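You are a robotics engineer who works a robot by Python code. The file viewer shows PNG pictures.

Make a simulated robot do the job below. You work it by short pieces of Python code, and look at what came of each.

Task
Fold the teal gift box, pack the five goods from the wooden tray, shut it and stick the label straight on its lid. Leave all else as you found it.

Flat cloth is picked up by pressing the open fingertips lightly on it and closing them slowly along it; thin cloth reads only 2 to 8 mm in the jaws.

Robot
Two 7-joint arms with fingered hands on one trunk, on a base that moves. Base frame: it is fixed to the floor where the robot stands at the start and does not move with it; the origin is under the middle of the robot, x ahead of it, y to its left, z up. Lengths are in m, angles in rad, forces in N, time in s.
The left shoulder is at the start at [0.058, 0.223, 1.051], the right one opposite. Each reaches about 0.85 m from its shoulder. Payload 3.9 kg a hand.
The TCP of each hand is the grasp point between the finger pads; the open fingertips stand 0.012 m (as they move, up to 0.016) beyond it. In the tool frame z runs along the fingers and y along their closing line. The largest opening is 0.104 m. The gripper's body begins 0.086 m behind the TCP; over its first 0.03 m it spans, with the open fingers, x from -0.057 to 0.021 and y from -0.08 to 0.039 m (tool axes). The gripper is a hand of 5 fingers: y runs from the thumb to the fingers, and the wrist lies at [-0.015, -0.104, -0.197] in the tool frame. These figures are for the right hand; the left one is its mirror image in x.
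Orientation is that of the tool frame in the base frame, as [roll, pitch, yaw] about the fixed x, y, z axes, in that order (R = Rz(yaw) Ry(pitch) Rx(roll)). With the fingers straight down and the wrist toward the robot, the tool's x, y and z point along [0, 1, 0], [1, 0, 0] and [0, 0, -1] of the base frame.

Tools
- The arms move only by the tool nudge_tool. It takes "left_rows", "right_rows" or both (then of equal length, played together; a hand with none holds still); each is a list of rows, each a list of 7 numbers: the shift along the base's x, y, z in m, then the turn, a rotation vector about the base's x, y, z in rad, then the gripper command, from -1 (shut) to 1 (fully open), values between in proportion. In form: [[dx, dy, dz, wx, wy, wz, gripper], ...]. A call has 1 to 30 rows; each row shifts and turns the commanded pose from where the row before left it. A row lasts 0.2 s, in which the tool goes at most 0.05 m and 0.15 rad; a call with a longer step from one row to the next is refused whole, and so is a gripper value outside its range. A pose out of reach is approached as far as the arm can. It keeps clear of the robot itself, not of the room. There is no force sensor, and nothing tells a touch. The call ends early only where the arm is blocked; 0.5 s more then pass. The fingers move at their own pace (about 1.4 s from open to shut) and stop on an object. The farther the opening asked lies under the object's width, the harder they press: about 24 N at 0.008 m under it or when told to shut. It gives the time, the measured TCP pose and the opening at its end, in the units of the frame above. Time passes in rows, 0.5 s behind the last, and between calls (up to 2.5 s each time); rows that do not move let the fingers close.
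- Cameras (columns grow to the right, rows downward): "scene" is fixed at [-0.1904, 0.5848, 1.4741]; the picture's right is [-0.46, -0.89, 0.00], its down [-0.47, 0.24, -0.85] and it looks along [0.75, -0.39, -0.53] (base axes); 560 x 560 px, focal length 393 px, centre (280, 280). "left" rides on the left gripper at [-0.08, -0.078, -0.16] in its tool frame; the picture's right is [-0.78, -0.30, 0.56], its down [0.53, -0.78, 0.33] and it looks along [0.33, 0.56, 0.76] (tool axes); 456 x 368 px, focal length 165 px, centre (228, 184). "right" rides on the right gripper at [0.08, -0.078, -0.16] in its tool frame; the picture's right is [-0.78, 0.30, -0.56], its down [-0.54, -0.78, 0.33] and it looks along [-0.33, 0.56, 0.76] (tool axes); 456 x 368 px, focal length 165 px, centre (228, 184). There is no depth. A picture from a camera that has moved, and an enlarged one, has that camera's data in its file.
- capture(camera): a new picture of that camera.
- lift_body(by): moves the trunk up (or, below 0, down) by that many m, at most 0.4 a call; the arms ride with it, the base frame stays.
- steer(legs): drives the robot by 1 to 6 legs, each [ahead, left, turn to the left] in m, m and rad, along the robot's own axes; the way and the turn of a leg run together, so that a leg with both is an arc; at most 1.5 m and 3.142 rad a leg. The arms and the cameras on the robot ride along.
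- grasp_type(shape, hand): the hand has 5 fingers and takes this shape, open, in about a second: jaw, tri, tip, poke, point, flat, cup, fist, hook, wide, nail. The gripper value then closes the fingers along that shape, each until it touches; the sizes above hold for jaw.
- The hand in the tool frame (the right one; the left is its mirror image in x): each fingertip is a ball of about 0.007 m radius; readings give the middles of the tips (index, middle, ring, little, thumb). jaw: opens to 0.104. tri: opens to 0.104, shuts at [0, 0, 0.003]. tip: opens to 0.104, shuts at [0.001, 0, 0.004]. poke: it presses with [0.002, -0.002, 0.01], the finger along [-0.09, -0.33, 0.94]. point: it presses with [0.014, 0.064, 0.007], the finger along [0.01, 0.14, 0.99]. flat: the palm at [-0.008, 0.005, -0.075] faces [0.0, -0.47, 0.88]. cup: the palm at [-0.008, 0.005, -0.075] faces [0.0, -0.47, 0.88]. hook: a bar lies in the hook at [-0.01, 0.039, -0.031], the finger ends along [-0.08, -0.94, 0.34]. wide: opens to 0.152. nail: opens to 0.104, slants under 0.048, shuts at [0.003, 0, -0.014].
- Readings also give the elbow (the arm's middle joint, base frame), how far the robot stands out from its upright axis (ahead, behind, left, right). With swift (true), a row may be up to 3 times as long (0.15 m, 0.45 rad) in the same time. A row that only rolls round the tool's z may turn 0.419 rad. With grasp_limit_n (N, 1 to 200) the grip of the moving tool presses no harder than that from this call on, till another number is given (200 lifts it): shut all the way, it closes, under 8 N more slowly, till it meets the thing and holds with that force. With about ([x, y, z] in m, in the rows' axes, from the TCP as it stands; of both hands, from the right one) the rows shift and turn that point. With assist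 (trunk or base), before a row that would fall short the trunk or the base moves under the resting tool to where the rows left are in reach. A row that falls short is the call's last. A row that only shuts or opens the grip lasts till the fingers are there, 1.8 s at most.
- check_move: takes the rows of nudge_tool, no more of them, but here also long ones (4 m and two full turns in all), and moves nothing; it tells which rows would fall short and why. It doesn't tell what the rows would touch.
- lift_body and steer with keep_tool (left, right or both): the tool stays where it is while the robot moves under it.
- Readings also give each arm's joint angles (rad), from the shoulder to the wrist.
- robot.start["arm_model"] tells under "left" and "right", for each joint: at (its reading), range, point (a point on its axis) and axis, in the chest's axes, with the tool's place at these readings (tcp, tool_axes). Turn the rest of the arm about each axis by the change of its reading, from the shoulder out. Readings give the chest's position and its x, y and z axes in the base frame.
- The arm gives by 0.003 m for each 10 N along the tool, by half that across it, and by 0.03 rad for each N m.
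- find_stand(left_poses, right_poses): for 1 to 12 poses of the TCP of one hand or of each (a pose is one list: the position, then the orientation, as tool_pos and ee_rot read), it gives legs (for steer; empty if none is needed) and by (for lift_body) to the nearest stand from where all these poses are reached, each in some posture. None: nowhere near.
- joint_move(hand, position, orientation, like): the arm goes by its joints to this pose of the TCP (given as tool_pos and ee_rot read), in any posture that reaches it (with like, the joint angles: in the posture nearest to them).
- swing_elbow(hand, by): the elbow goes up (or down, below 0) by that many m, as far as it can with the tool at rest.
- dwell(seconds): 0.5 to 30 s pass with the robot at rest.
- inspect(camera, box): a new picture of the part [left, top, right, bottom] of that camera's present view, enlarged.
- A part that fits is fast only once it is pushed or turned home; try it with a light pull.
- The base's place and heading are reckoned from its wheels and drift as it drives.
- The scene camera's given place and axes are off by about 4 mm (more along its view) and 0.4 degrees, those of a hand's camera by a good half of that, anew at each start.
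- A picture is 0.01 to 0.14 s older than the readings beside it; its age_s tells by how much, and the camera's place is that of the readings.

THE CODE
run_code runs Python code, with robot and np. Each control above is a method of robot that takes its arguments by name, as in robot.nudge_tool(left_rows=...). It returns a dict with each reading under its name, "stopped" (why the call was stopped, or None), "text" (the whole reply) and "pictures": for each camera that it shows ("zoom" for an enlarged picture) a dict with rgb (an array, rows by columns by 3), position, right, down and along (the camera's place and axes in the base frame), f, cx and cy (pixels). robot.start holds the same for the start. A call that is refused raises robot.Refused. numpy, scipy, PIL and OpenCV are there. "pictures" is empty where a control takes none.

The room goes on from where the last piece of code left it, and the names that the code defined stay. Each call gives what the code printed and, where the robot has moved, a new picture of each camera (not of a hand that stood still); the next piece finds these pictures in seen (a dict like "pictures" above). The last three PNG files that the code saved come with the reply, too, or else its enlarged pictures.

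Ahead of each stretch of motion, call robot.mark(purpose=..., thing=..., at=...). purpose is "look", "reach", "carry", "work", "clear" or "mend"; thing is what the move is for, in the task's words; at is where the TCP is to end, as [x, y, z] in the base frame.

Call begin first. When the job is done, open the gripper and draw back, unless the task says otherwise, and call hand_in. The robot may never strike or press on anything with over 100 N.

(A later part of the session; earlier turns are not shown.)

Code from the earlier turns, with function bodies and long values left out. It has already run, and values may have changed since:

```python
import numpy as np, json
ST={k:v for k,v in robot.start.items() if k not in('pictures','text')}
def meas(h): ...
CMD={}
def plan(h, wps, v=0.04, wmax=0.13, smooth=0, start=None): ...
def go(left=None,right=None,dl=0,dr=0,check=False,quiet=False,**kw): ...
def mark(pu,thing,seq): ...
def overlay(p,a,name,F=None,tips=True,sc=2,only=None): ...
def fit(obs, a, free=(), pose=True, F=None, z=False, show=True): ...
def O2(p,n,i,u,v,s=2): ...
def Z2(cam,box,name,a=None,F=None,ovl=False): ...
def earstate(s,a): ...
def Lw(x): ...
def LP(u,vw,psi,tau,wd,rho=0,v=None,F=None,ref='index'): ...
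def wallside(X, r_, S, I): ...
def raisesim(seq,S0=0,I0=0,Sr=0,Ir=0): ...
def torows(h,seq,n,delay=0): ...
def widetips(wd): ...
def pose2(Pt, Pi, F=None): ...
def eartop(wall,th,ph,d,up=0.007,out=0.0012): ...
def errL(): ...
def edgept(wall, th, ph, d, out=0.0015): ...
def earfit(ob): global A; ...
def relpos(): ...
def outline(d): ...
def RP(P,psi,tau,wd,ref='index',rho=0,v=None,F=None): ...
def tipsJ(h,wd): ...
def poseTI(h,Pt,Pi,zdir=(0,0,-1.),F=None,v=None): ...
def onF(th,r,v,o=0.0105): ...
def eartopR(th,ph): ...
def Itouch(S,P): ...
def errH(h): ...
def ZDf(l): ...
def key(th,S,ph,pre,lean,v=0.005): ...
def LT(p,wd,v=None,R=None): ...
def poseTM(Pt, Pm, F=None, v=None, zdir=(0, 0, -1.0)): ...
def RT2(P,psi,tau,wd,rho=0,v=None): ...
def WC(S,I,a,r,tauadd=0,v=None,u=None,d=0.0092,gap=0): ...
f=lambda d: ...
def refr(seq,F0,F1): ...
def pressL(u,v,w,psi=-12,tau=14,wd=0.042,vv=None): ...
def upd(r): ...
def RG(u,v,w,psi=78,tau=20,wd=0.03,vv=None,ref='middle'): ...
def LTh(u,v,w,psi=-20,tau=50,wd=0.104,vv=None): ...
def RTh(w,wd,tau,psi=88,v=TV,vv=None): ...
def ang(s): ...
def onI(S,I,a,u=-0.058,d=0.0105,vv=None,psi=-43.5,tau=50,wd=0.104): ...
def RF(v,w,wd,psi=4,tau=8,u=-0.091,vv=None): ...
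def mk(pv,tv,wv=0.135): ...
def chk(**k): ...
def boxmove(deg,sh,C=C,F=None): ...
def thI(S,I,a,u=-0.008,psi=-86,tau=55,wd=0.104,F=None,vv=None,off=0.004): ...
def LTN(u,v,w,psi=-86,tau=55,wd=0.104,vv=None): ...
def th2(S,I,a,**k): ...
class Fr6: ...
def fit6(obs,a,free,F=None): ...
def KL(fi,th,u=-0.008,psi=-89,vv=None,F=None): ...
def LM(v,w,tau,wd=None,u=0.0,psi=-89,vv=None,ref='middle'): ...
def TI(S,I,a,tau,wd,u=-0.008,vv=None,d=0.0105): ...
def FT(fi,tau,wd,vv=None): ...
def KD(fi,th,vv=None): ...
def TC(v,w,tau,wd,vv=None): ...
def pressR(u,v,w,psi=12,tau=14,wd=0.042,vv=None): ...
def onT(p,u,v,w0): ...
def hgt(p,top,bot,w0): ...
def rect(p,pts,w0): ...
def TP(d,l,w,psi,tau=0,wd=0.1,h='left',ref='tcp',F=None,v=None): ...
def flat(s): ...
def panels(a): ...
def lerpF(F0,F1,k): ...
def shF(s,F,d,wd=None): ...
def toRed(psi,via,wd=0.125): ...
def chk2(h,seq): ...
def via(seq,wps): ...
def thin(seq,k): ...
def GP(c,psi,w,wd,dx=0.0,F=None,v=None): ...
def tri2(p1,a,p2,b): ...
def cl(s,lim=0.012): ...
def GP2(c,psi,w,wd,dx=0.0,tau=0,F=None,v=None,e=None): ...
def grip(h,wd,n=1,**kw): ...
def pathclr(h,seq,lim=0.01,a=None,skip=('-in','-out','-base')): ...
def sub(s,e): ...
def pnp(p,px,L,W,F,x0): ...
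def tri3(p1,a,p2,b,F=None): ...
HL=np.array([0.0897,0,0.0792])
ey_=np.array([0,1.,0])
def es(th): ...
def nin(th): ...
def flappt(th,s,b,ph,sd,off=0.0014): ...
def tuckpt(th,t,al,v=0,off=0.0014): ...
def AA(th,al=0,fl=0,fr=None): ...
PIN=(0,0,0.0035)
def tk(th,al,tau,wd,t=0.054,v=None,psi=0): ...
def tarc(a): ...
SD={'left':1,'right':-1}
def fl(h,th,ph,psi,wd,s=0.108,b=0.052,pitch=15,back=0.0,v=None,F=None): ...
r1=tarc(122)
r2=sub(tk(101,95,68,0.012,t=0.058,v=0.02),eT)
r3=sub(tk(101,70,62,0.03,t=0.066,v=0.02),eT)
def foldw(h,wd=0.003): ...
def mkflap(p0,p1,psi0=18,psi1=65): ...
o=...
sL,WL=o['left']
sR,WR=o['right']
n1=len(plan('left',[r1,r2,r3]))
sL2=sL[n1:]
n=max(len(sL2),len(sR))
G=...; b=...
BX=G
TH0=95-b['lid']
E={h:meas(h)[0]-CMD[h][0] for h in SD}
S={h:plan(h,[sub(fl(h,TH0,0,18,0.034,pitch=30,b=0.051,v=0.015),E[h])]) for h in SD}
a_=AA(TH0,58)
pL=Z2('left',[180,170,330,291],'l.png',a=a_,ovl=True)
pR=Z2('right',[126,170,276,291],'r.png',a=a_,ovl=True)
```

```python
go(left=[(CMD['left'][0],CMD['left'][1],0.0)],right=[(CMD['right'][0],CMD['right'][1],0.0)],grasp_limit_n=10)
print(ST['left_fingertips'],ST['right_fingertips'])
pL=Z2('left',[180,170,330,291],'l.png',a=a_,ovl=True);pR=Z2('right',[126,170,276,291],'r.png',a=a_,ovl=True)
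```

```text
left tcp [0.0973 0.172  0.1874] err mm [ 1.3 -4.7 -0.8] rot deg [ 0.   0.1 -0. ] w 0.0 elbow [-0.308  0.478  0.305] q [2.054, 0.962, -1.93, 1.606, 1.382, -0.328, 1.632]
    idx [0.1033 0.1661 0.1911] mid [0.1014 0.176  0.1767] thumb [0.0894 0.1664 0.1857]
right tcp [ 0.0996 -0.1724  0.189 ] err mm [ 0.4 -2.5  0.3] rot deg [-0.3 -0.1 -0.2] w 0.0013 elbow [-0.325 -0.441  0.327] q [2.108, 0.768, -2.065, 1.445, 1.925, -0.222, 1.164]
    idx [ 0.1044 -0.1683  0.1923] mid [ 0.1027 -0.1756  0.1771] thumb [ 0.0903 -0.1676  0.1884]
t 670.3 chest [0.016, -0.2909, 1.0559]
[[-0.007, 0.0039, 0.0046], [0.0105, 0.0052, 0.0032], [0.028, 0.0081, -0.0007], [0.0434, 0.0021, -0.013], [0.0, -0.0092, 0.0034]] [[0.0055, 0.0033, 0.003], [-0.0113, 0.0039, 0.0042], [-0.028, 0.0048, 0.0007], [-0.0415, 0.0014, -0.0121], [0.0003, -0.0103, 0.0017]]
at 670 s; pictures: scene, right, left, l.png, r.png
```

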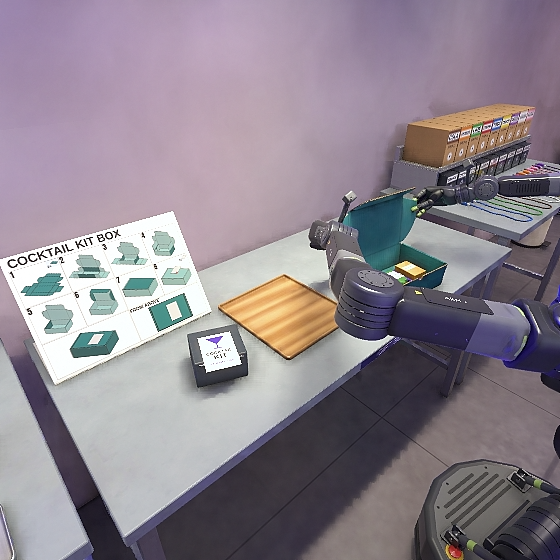

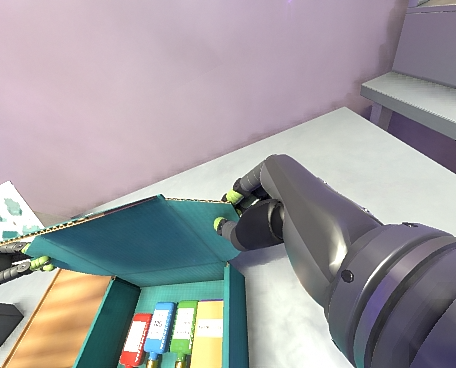

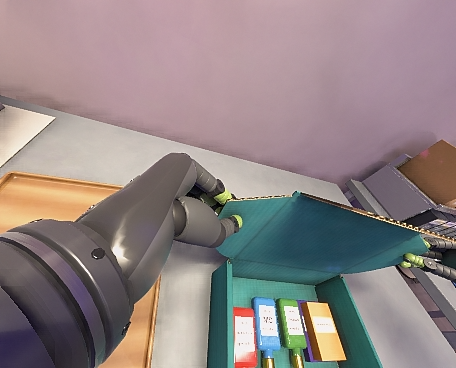

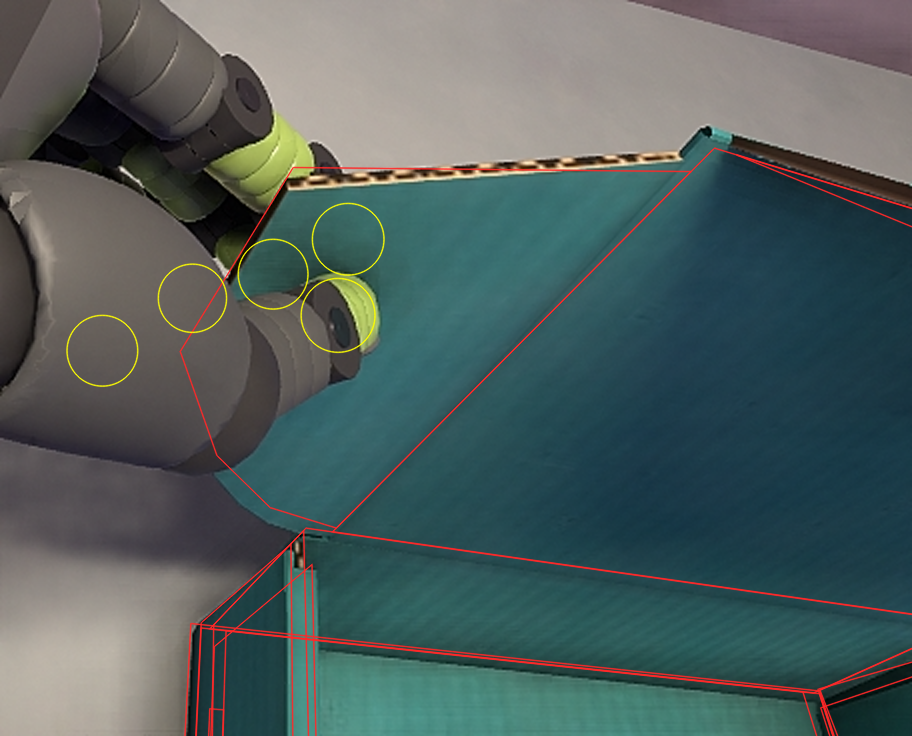

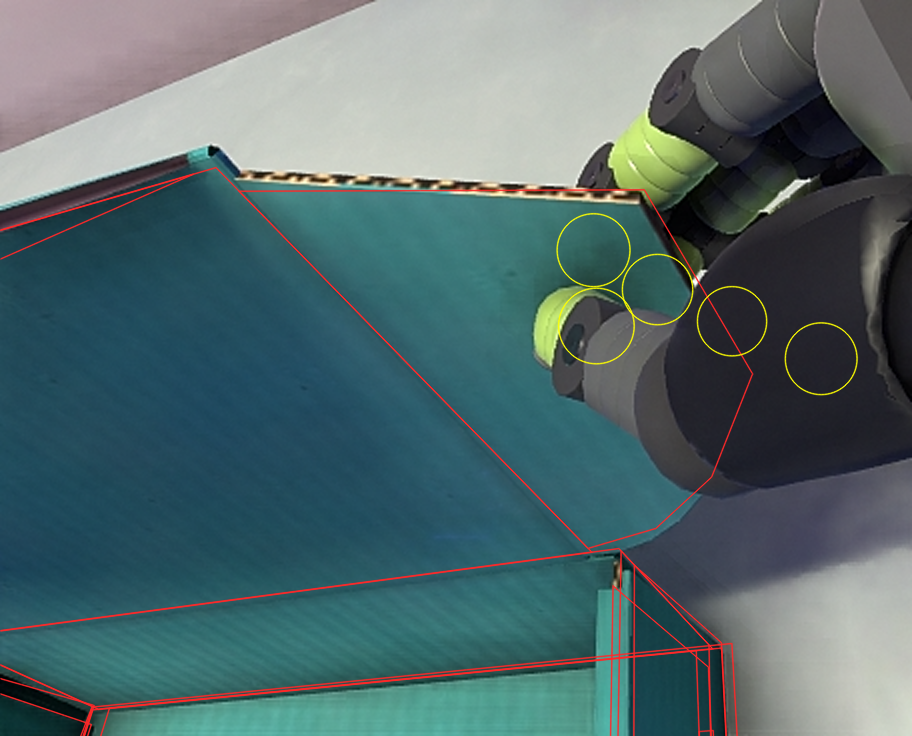

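```python
E={h:meas(h)[0]-CMD[h][0] for h in SD}
def fw(h,th,p,pitch=30,wd=0.0,v=0.012,psi=None): return sub(fl(h,th,p,18+47*min(p,100)/100 if psi is None else psi,wd,pitch=pitch,b=0.050,v=v),E[h])
S={h:plan(h,[fw(h,96,p) for p in np.linspace(12,60,5)]) for h in SD}
for h in S: S[h]+=[S[h][-1]]
mark('work','side flaps of the lid',[fw('left',96,100)])
go(left=S['left'],right=S['right'])
a_=AA(96,58,60)
pL=Z2('left',[150,150,380,336],'l.png',a=a_,ovl=True);pR=Z2('right',[76,150,306,336],'r.png',a=a_,ovl=True)
```

```text
left tcp [0.0559 0.1508 0.1914] err mm [ 0.7 -0.2 -2.2] rot deg [-0.1  0.3  0.2] w 0.0 elbow [-0.287  0.465  0.291] q [1.927, 0.899, -1.707, 1.991, 0.555, -1.127, 2.644]
    idx [0.0638 0.1498 0.1934] mid [0.0568 0.1551 0.1795] thumb [0.0517 0.1421 0.1897]
right tcp [ 0.0572 -0.1512  0.1927] err mm [ 1.1 -7.4  0.2] rot deg [-0.4 -0.  -0.7] w 0.0016 elbow [-0.315 -0.426  0.176] q [1.398, 0.709, -1.035, 1.887, 0.469, -1.236, 2.197]
    idx [ 0.0655 -0.1501  0.1958] mid [ 0.0569 -0.1551  0.1817] thumb [ 0.0531 -0.1431  0.1918]
t 673.4 chest [0.015, -0.2902, 1.0582]
at 673 s; pictures: scene, right, left, l.png, r.png
```

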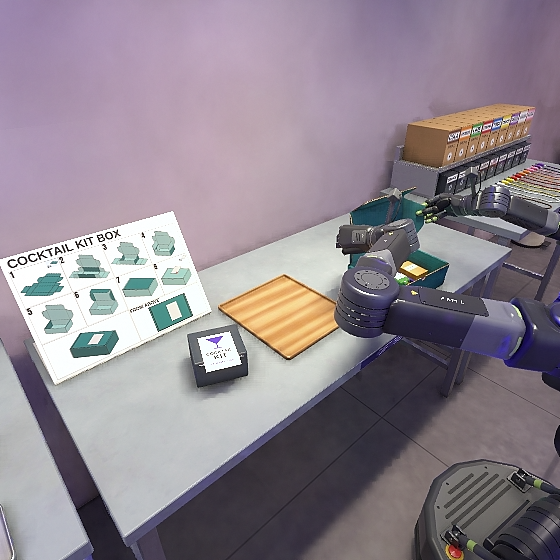

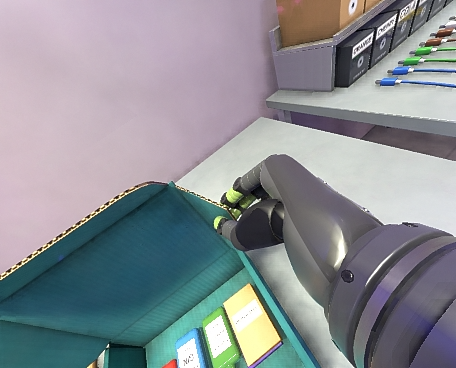

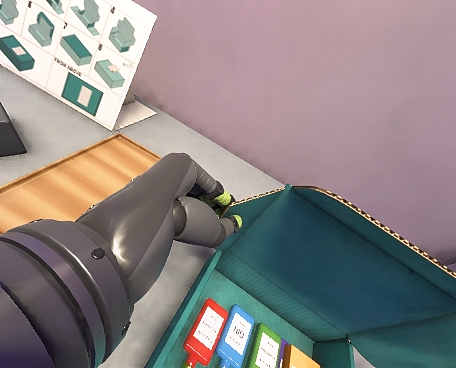

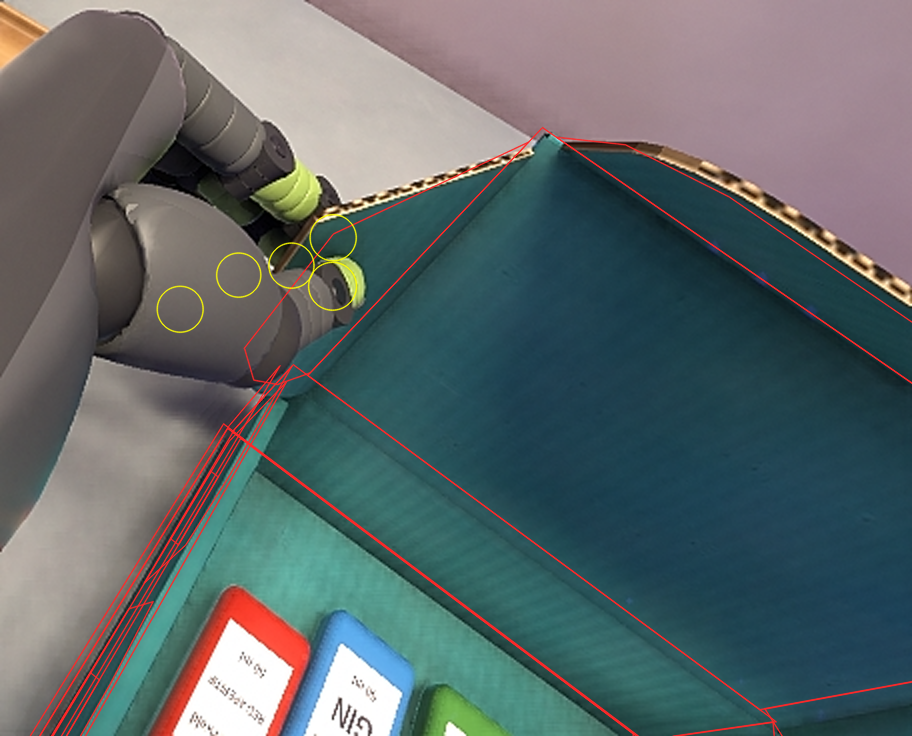

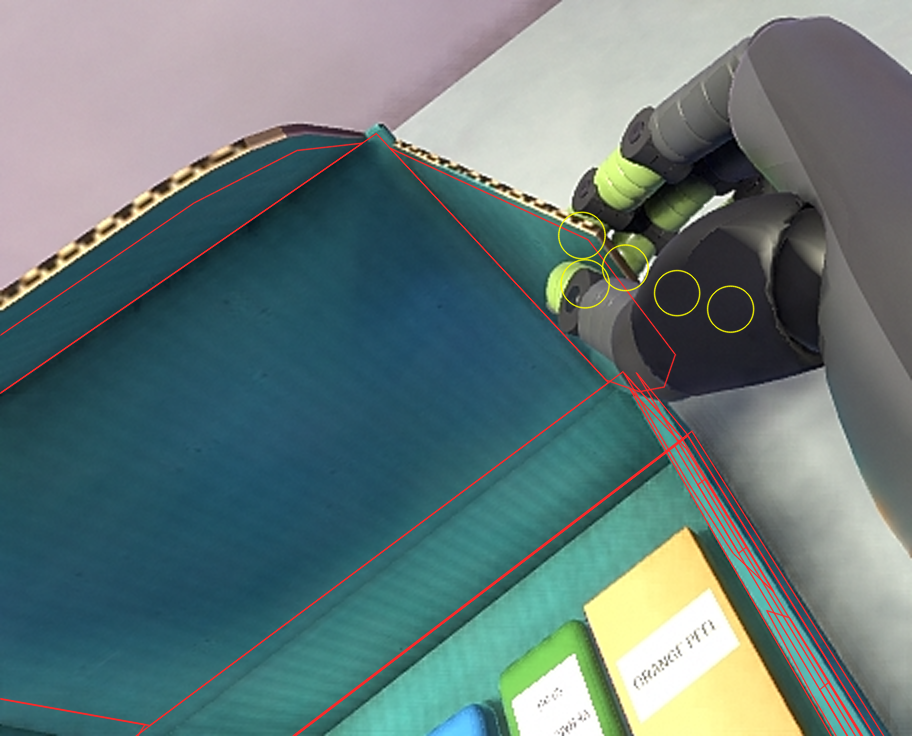

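```python
pL=Z2('left',[130,150,400,368],'l.png');pR=Z2('right',[56,150,326,368],'r.png');pS=Z2('scene',[330,170,470,320],'s.png',a=a_,ovl=True)
```

```text
at 673 s; pictures: l.png, r.png, s.png
```

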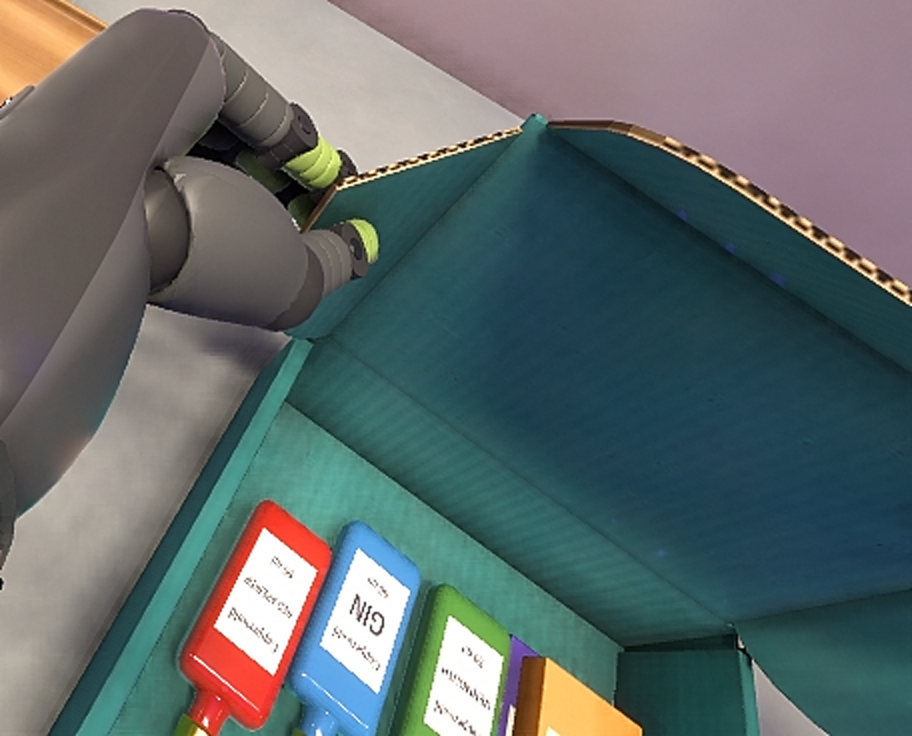

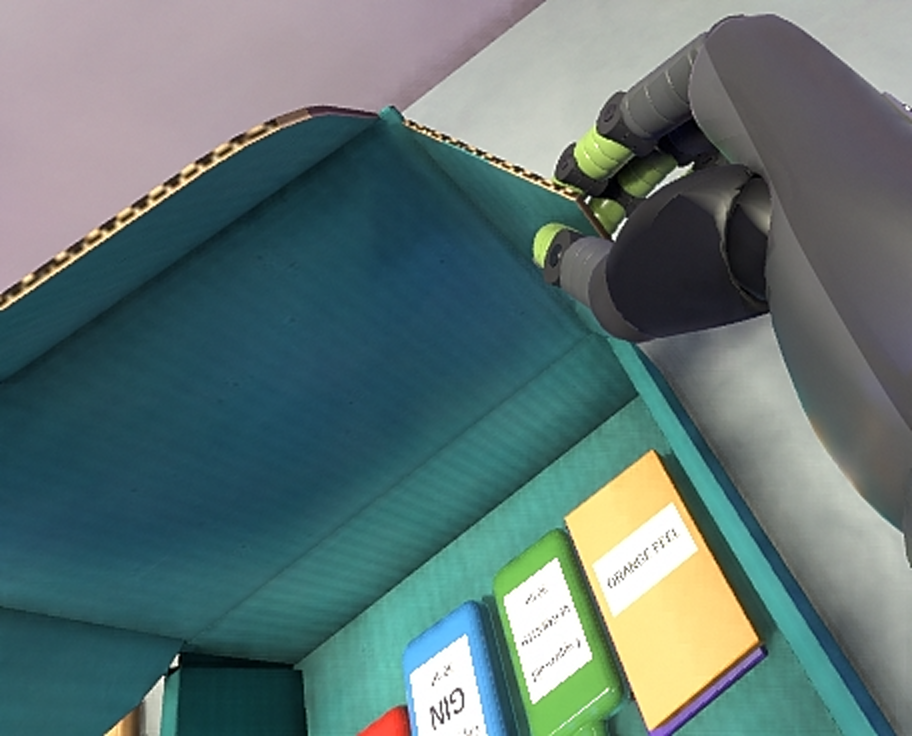

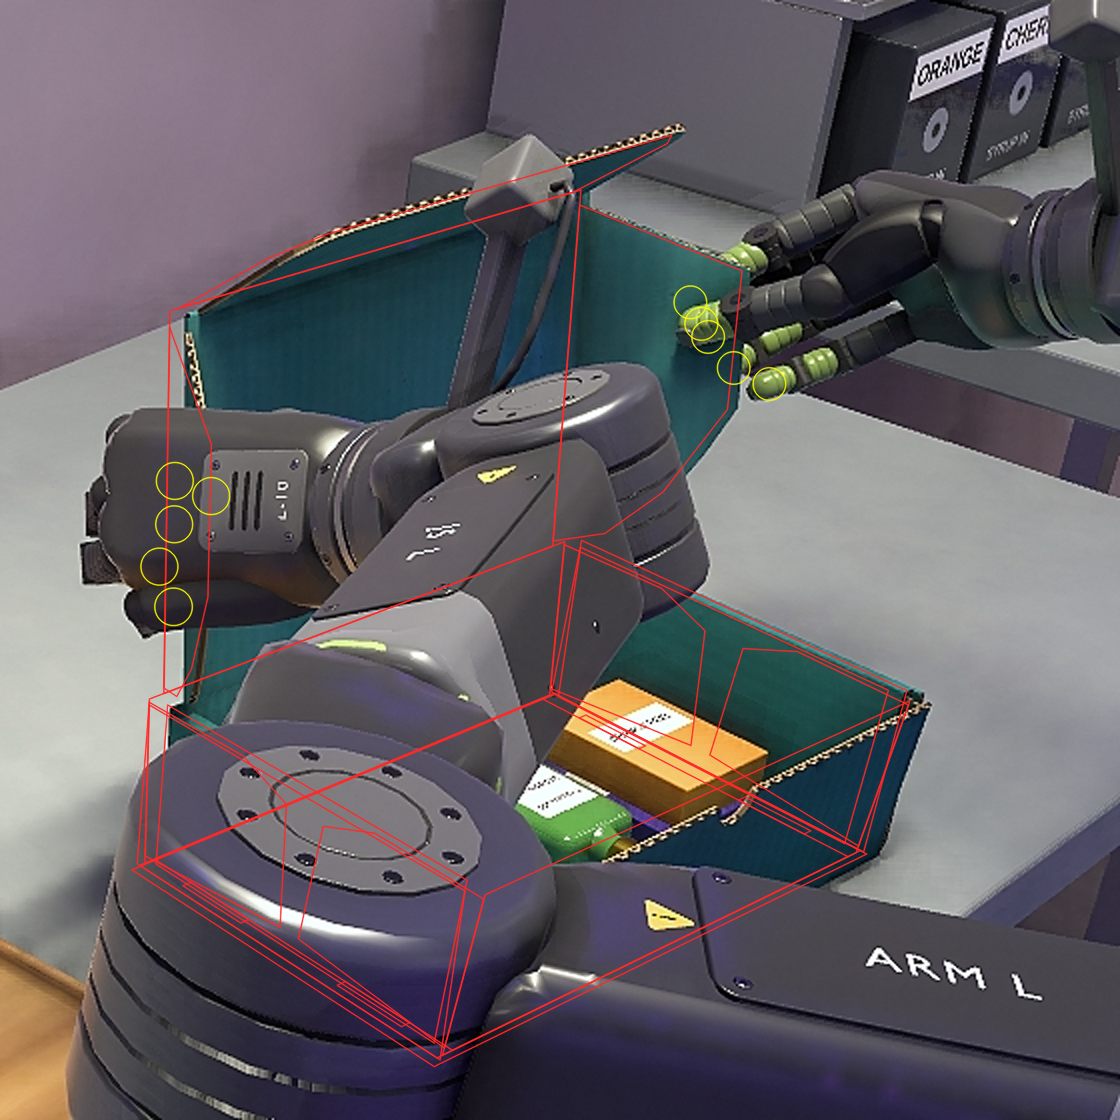

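```python
ob=[O2(pL,'lid',1,330,337),O2(pL,'lid',0,730,625),O2(pL,'lid',2,540,124),O2(pL,'fL',4,341,188),O2(pR,'lid',0,592,335),O2(pR,'lid',1,187,643),O2(pR,'lid',3,388,116),O2(pR,'fR',4,578,198)]
G,b=fit(ob,a_,free=('lid','fL','fR'))
overlay(pL,b,'l.png',F=G);overlay(pR,b,'r.png',F=G);overlay(pS,b,'s.png',F=G)
for h in SD:
    p,R=meas(h);q=G.b(p+R@np.array(PIN));th=95-b['lid'];d=q-HL-SD[h]*0.118*ey_
    print(h,np.round(q,4),'s',round(d@es(th),4),'b',round(np.hypot(d@nin(th),d[1]),4),'phi',round(np.degrees(np.arctan2(d@nin(th),SD[h]*d[1])),1))
```

```text
shift [-0.0085 -0.0036  0.    ] turn 0.71 heading 9.15 {'lid': np.float64(-3.0), 'fL': np.float64(52.1), 'fR': np.float64(59.5)} res mm [-2.8  0.7 -4.7  0.1 -3.  -1.5 -0.8  0.5  1.9 -0.4  5.  -1.4  2.4 -1.   0.   0. ]
left [0.0685 0.1515 0.1896] s 0.1064 b 0.0495 phi 47.4
right [ 0.0661 -0.1464  0.1909] s 0.1074 b 0.0482 phi 53.9
at 673 s; pictures: l.png, r.png, s.png
```

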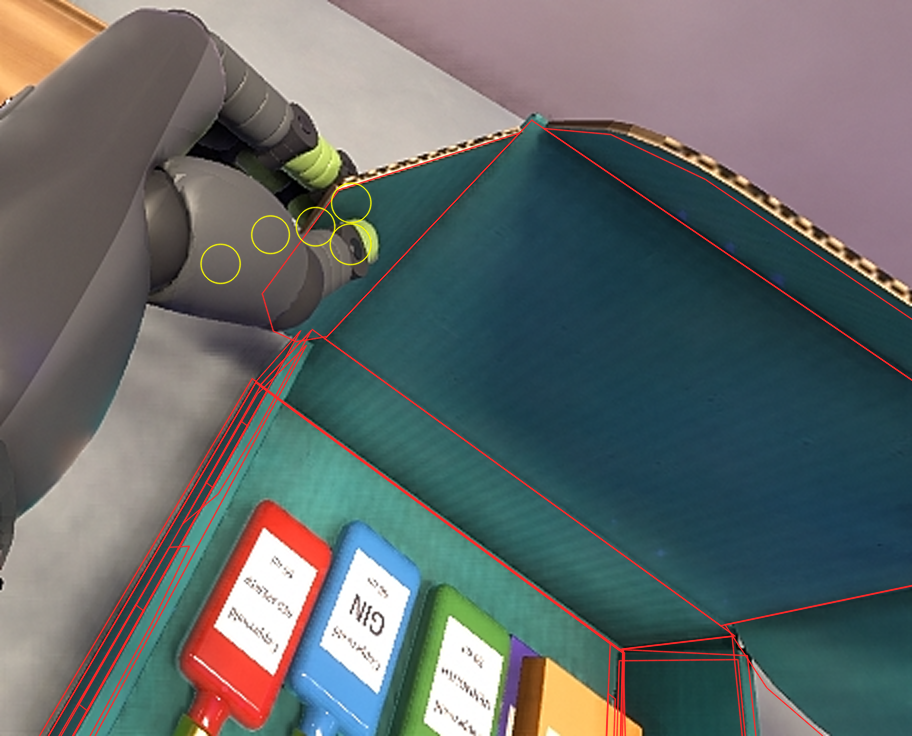

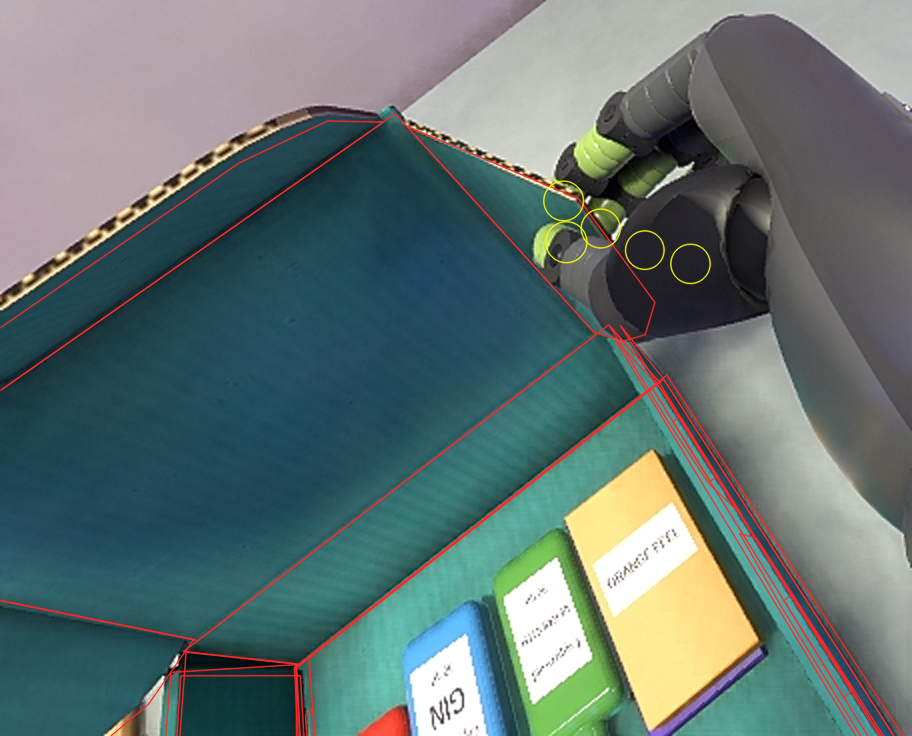

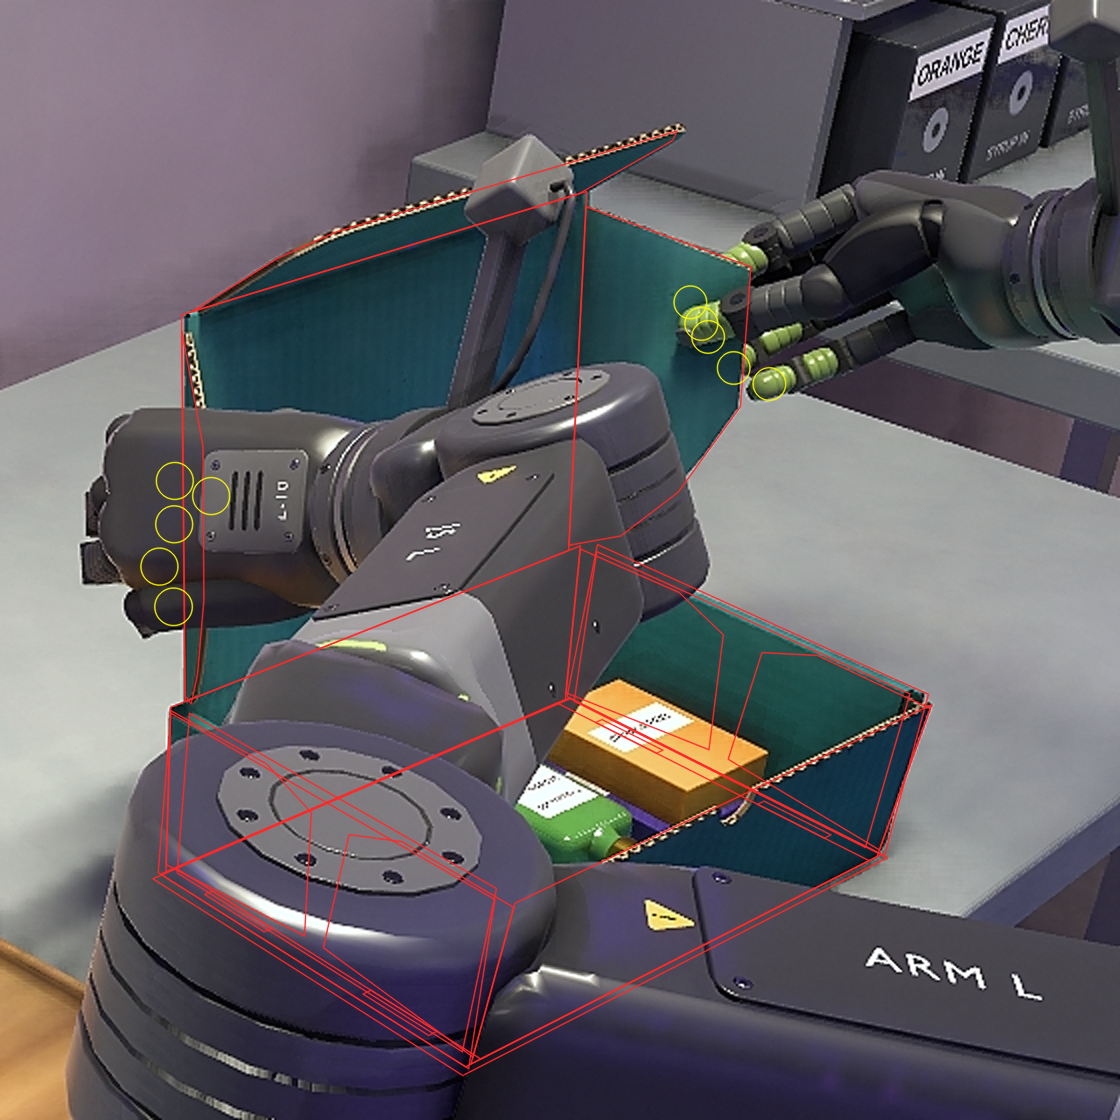

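```python
BX=G;NB=G
E={h:meas(h)[0]-CMD[h][0] for h in SD}
def fw(h,th,p,pitch=30,wd=0.0,v=0.010,psi=None): return sub(fl(h,th,p,np.interp(p,[50,100],[46,65]) if psi is None else psi,wd,pitch=pitch,s=0.107,b=0.049,v=v),E[h])
S={h:plan(h,[fw(h,97,p) for p in np.linspace(62,100,5)]) for h in SD}
for h in S: S[h]+=[S[h][-1]]
ck=chk(left=S['left'],right=S['right']);print(ck)
if 'every row' in ck:
    go(left=S['left'],right=S['right'])
    a_=AA(97,56,100)
    pL=Z2('left',[130,130,425,368],'l.png',a=a_,ovl=True);pR=Z2('right',[31,130,326,368],'r.png',a=a_,ovl=True)
```

```text
every row is in reach
left tcp [0.0528 0.1128 0.1947] err mm [ 1.6  0.5 -0.6] rot deg [0.3 0.1 1.3] w 0.0 elbow [-0.217  0.387  0.292] q [1.895, 0.581, -1.646, 1.951, 0.545, -1.712, 2.908]
    idx [0.0622 0.1169 0.1971] mid [0.053  0.1182 0.1828] thumb [0.0517 0.1025 0.1954]
right tcp [ 0.0525 -0.1162  0.1934] err mm [  1.7 -11.5   0.5] rot deg [-0.4  0.  -1.5] w 0.0034 elbow [-0.26  -0.354  0.172] q [1.459, 0.468, -1.121, 1.89, 0.232, -1.716, 2.452]
    idx [ 0.0612 -0.121   0.1973] mid [ 0.0529 -0.1232  0.1829] thumb [ 0.0506 -0.1057  0.1942]
t 675.1 chest [0.0167, -0.2911, 1.0558]
at 675 s; pictures: scene, right, left, l.png, r.png
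```

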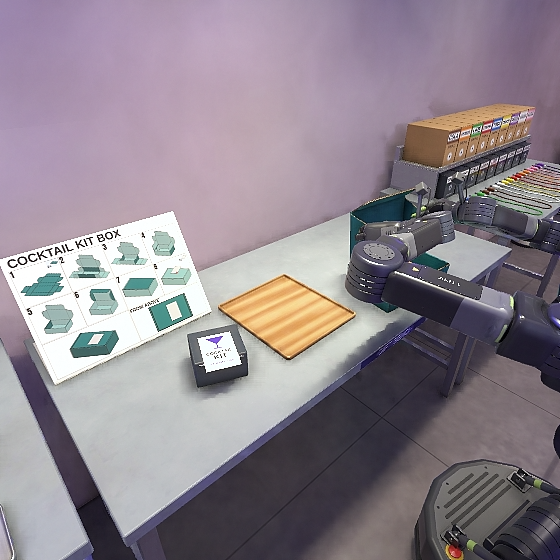

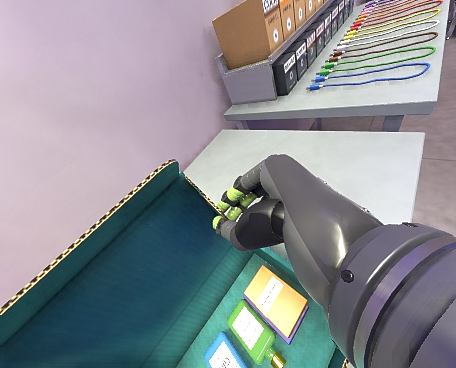

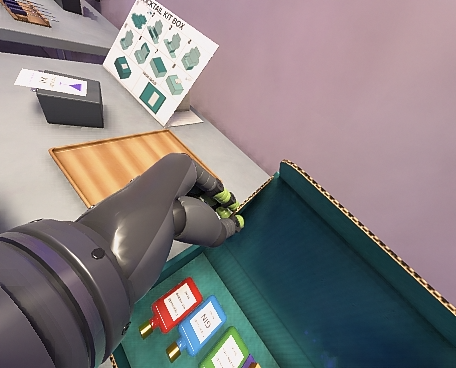

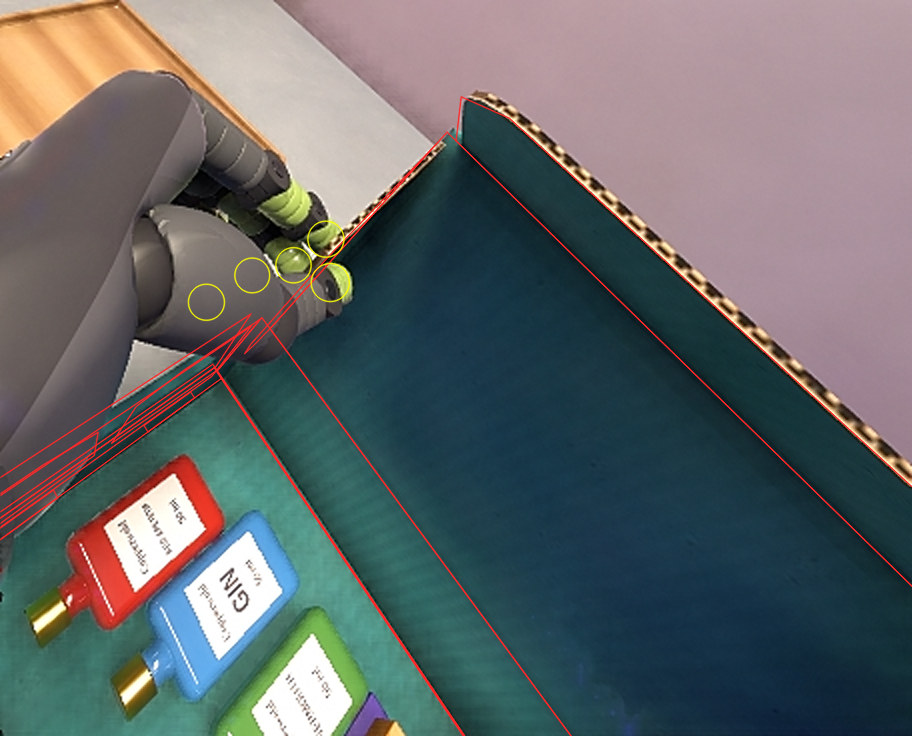

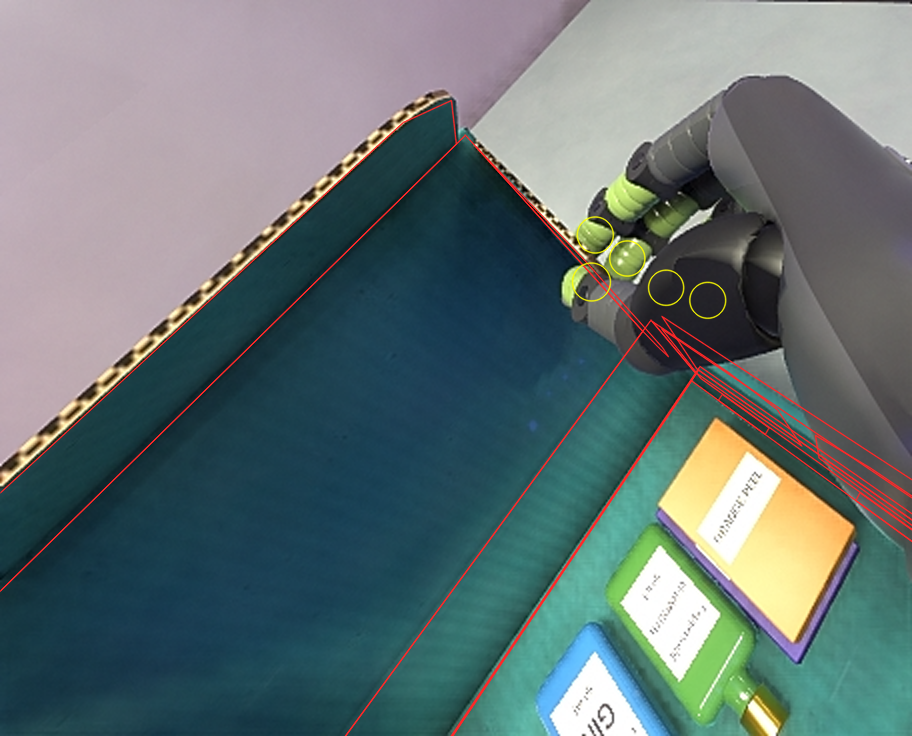

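```python
E={h:meas(h)[0]-CMD[h][0] for h in SD}
PH={'left':100,'right':101}
def pw(h,t): return fw(h,t,PH[h],pitch=np.interp(t,[52,97],[18,30]),psi=65,v=0.011)
S={h:plan(h,[pw(h,t) for t in np.linspace(94,68,5)]) for h in SD}
for h in S: S[h]+=[S[h][-1]]
ck=chk(left=S['left'],right=S['right']);print(ck,len(S['left']),len(S['right']))
if 'every row' in ck:
    mark('work','lid',[pw('left',52)])
    go(left=S['left'],right=S['right'])
    a_=AA(68,56,100)
    pL=Z2('left',[100,100,432,368],'l.png',a=a_,ovl=True);pR=Z2('right',[24,100,356,368],'r.png',a=a_,ovl=True);pS=Z2('scene',[330,170,470,320],'s.png',a=a_,ovl=True)
```

```text
every row is in reach 7 7
left tcp [0.0002 0.1124 0.1687] err mm [0.1 0.7 6.6] rot deg [-0.1 -0.6  1.1] w 0.0 elbow [-0.221  0.398  0.223] q [1.641, 0.616, -1.546, 2.166, 0.223, -1.88, 2.983]
    idx [0.0108 0.1175 0.1724] mid [0.0033 0.1179 0.1564] thumb [-0.0022  0.1017  0.1658]
right tcp [-0.0006 -0.1099  0.1648] err mm [ -0.8 -10.    3.7] rot deg [ 0.1 -0.7 -1.9] w 0.0025 elbow [-0.282 -0.369  0.139] q [1.321, 0.529, -1.197, 2.105, 0.014, -1.756, 2.639]
    idx [ 0.0094 -0.1161  0.1689] mid [ 0.0021 -0.116   0.1533] thumb [-0.0022 -0.0989  0.1633]
t 676.9 chest [0.0134, -0.2908, 1.0577]
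at 677 s; pictures: scene, right, left, l.png, r.png, s.png
```

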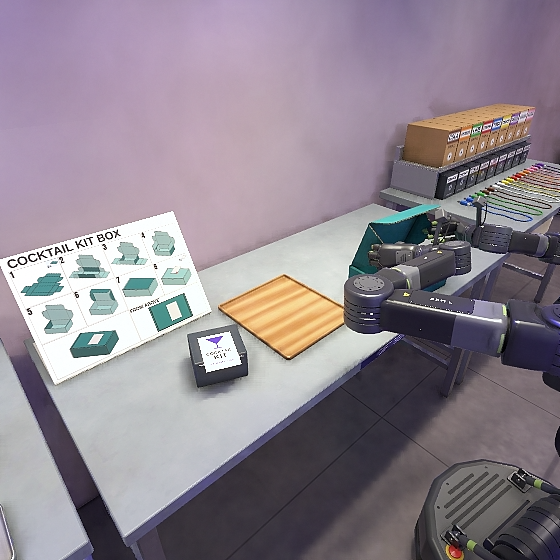

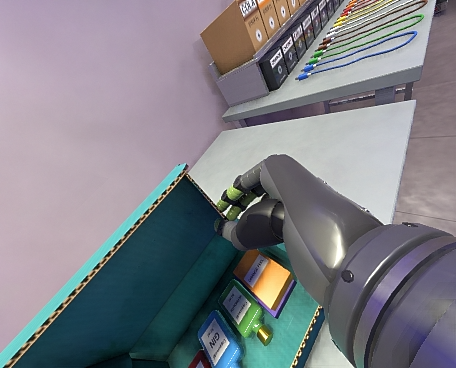

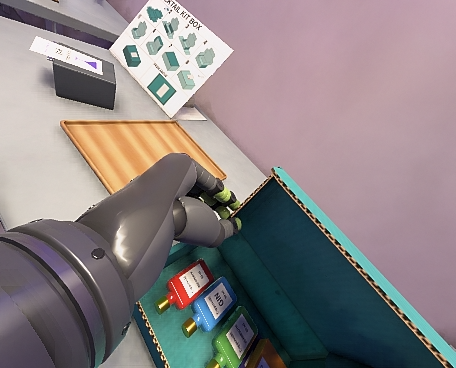

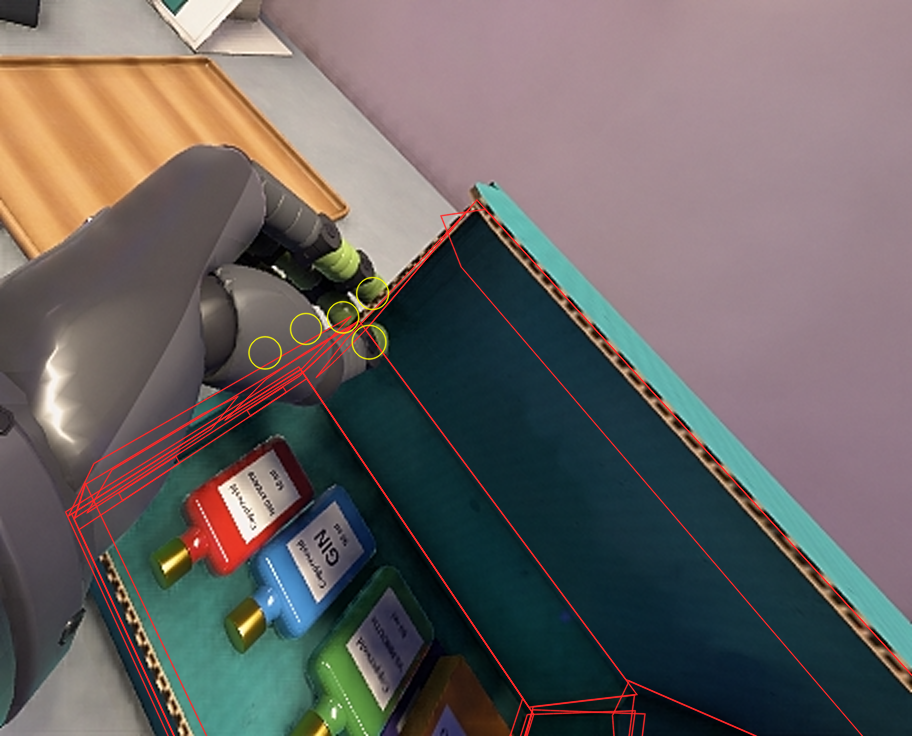

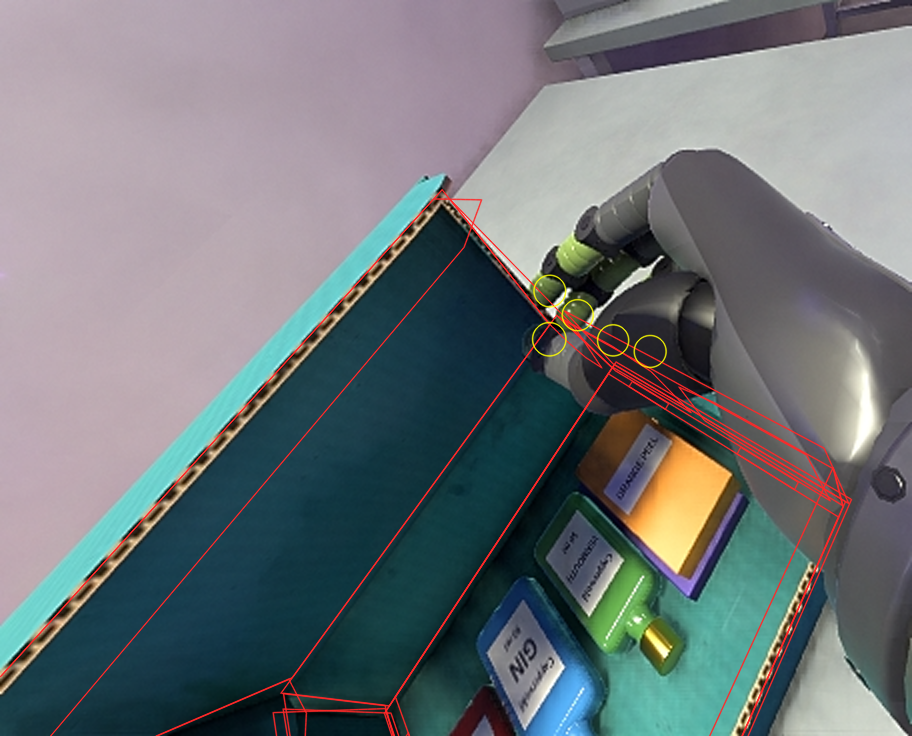

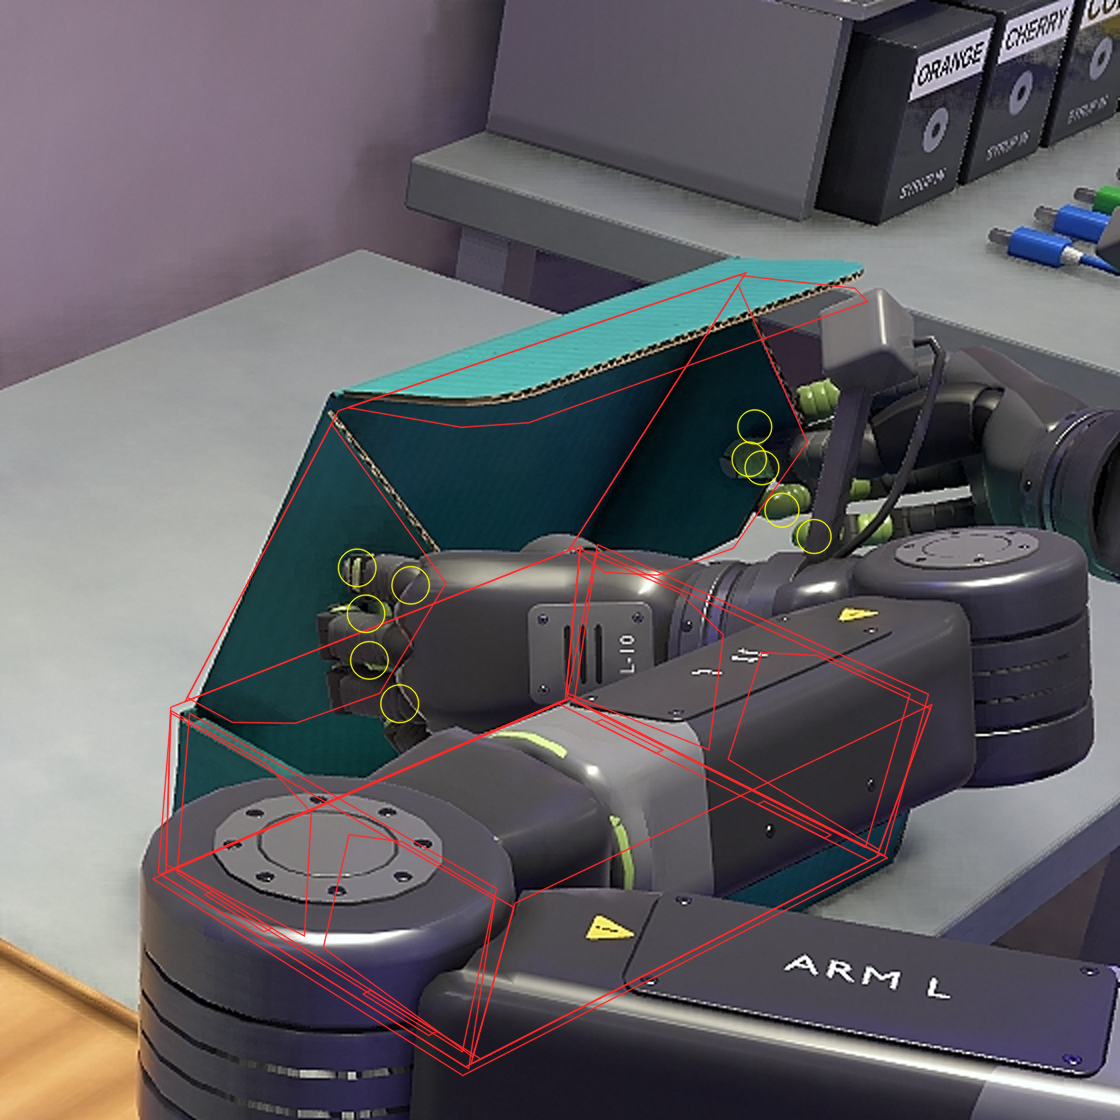

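```python
pL=Z2('left',[190,170,290,251],'l.png');pR=Z2('right',[166,170,266,251],'r.png');pS=Z2('scene',[340,235,400,295],'s.png')
```

```text
at 677 s; pictures: l.png, r.png, s.png
```

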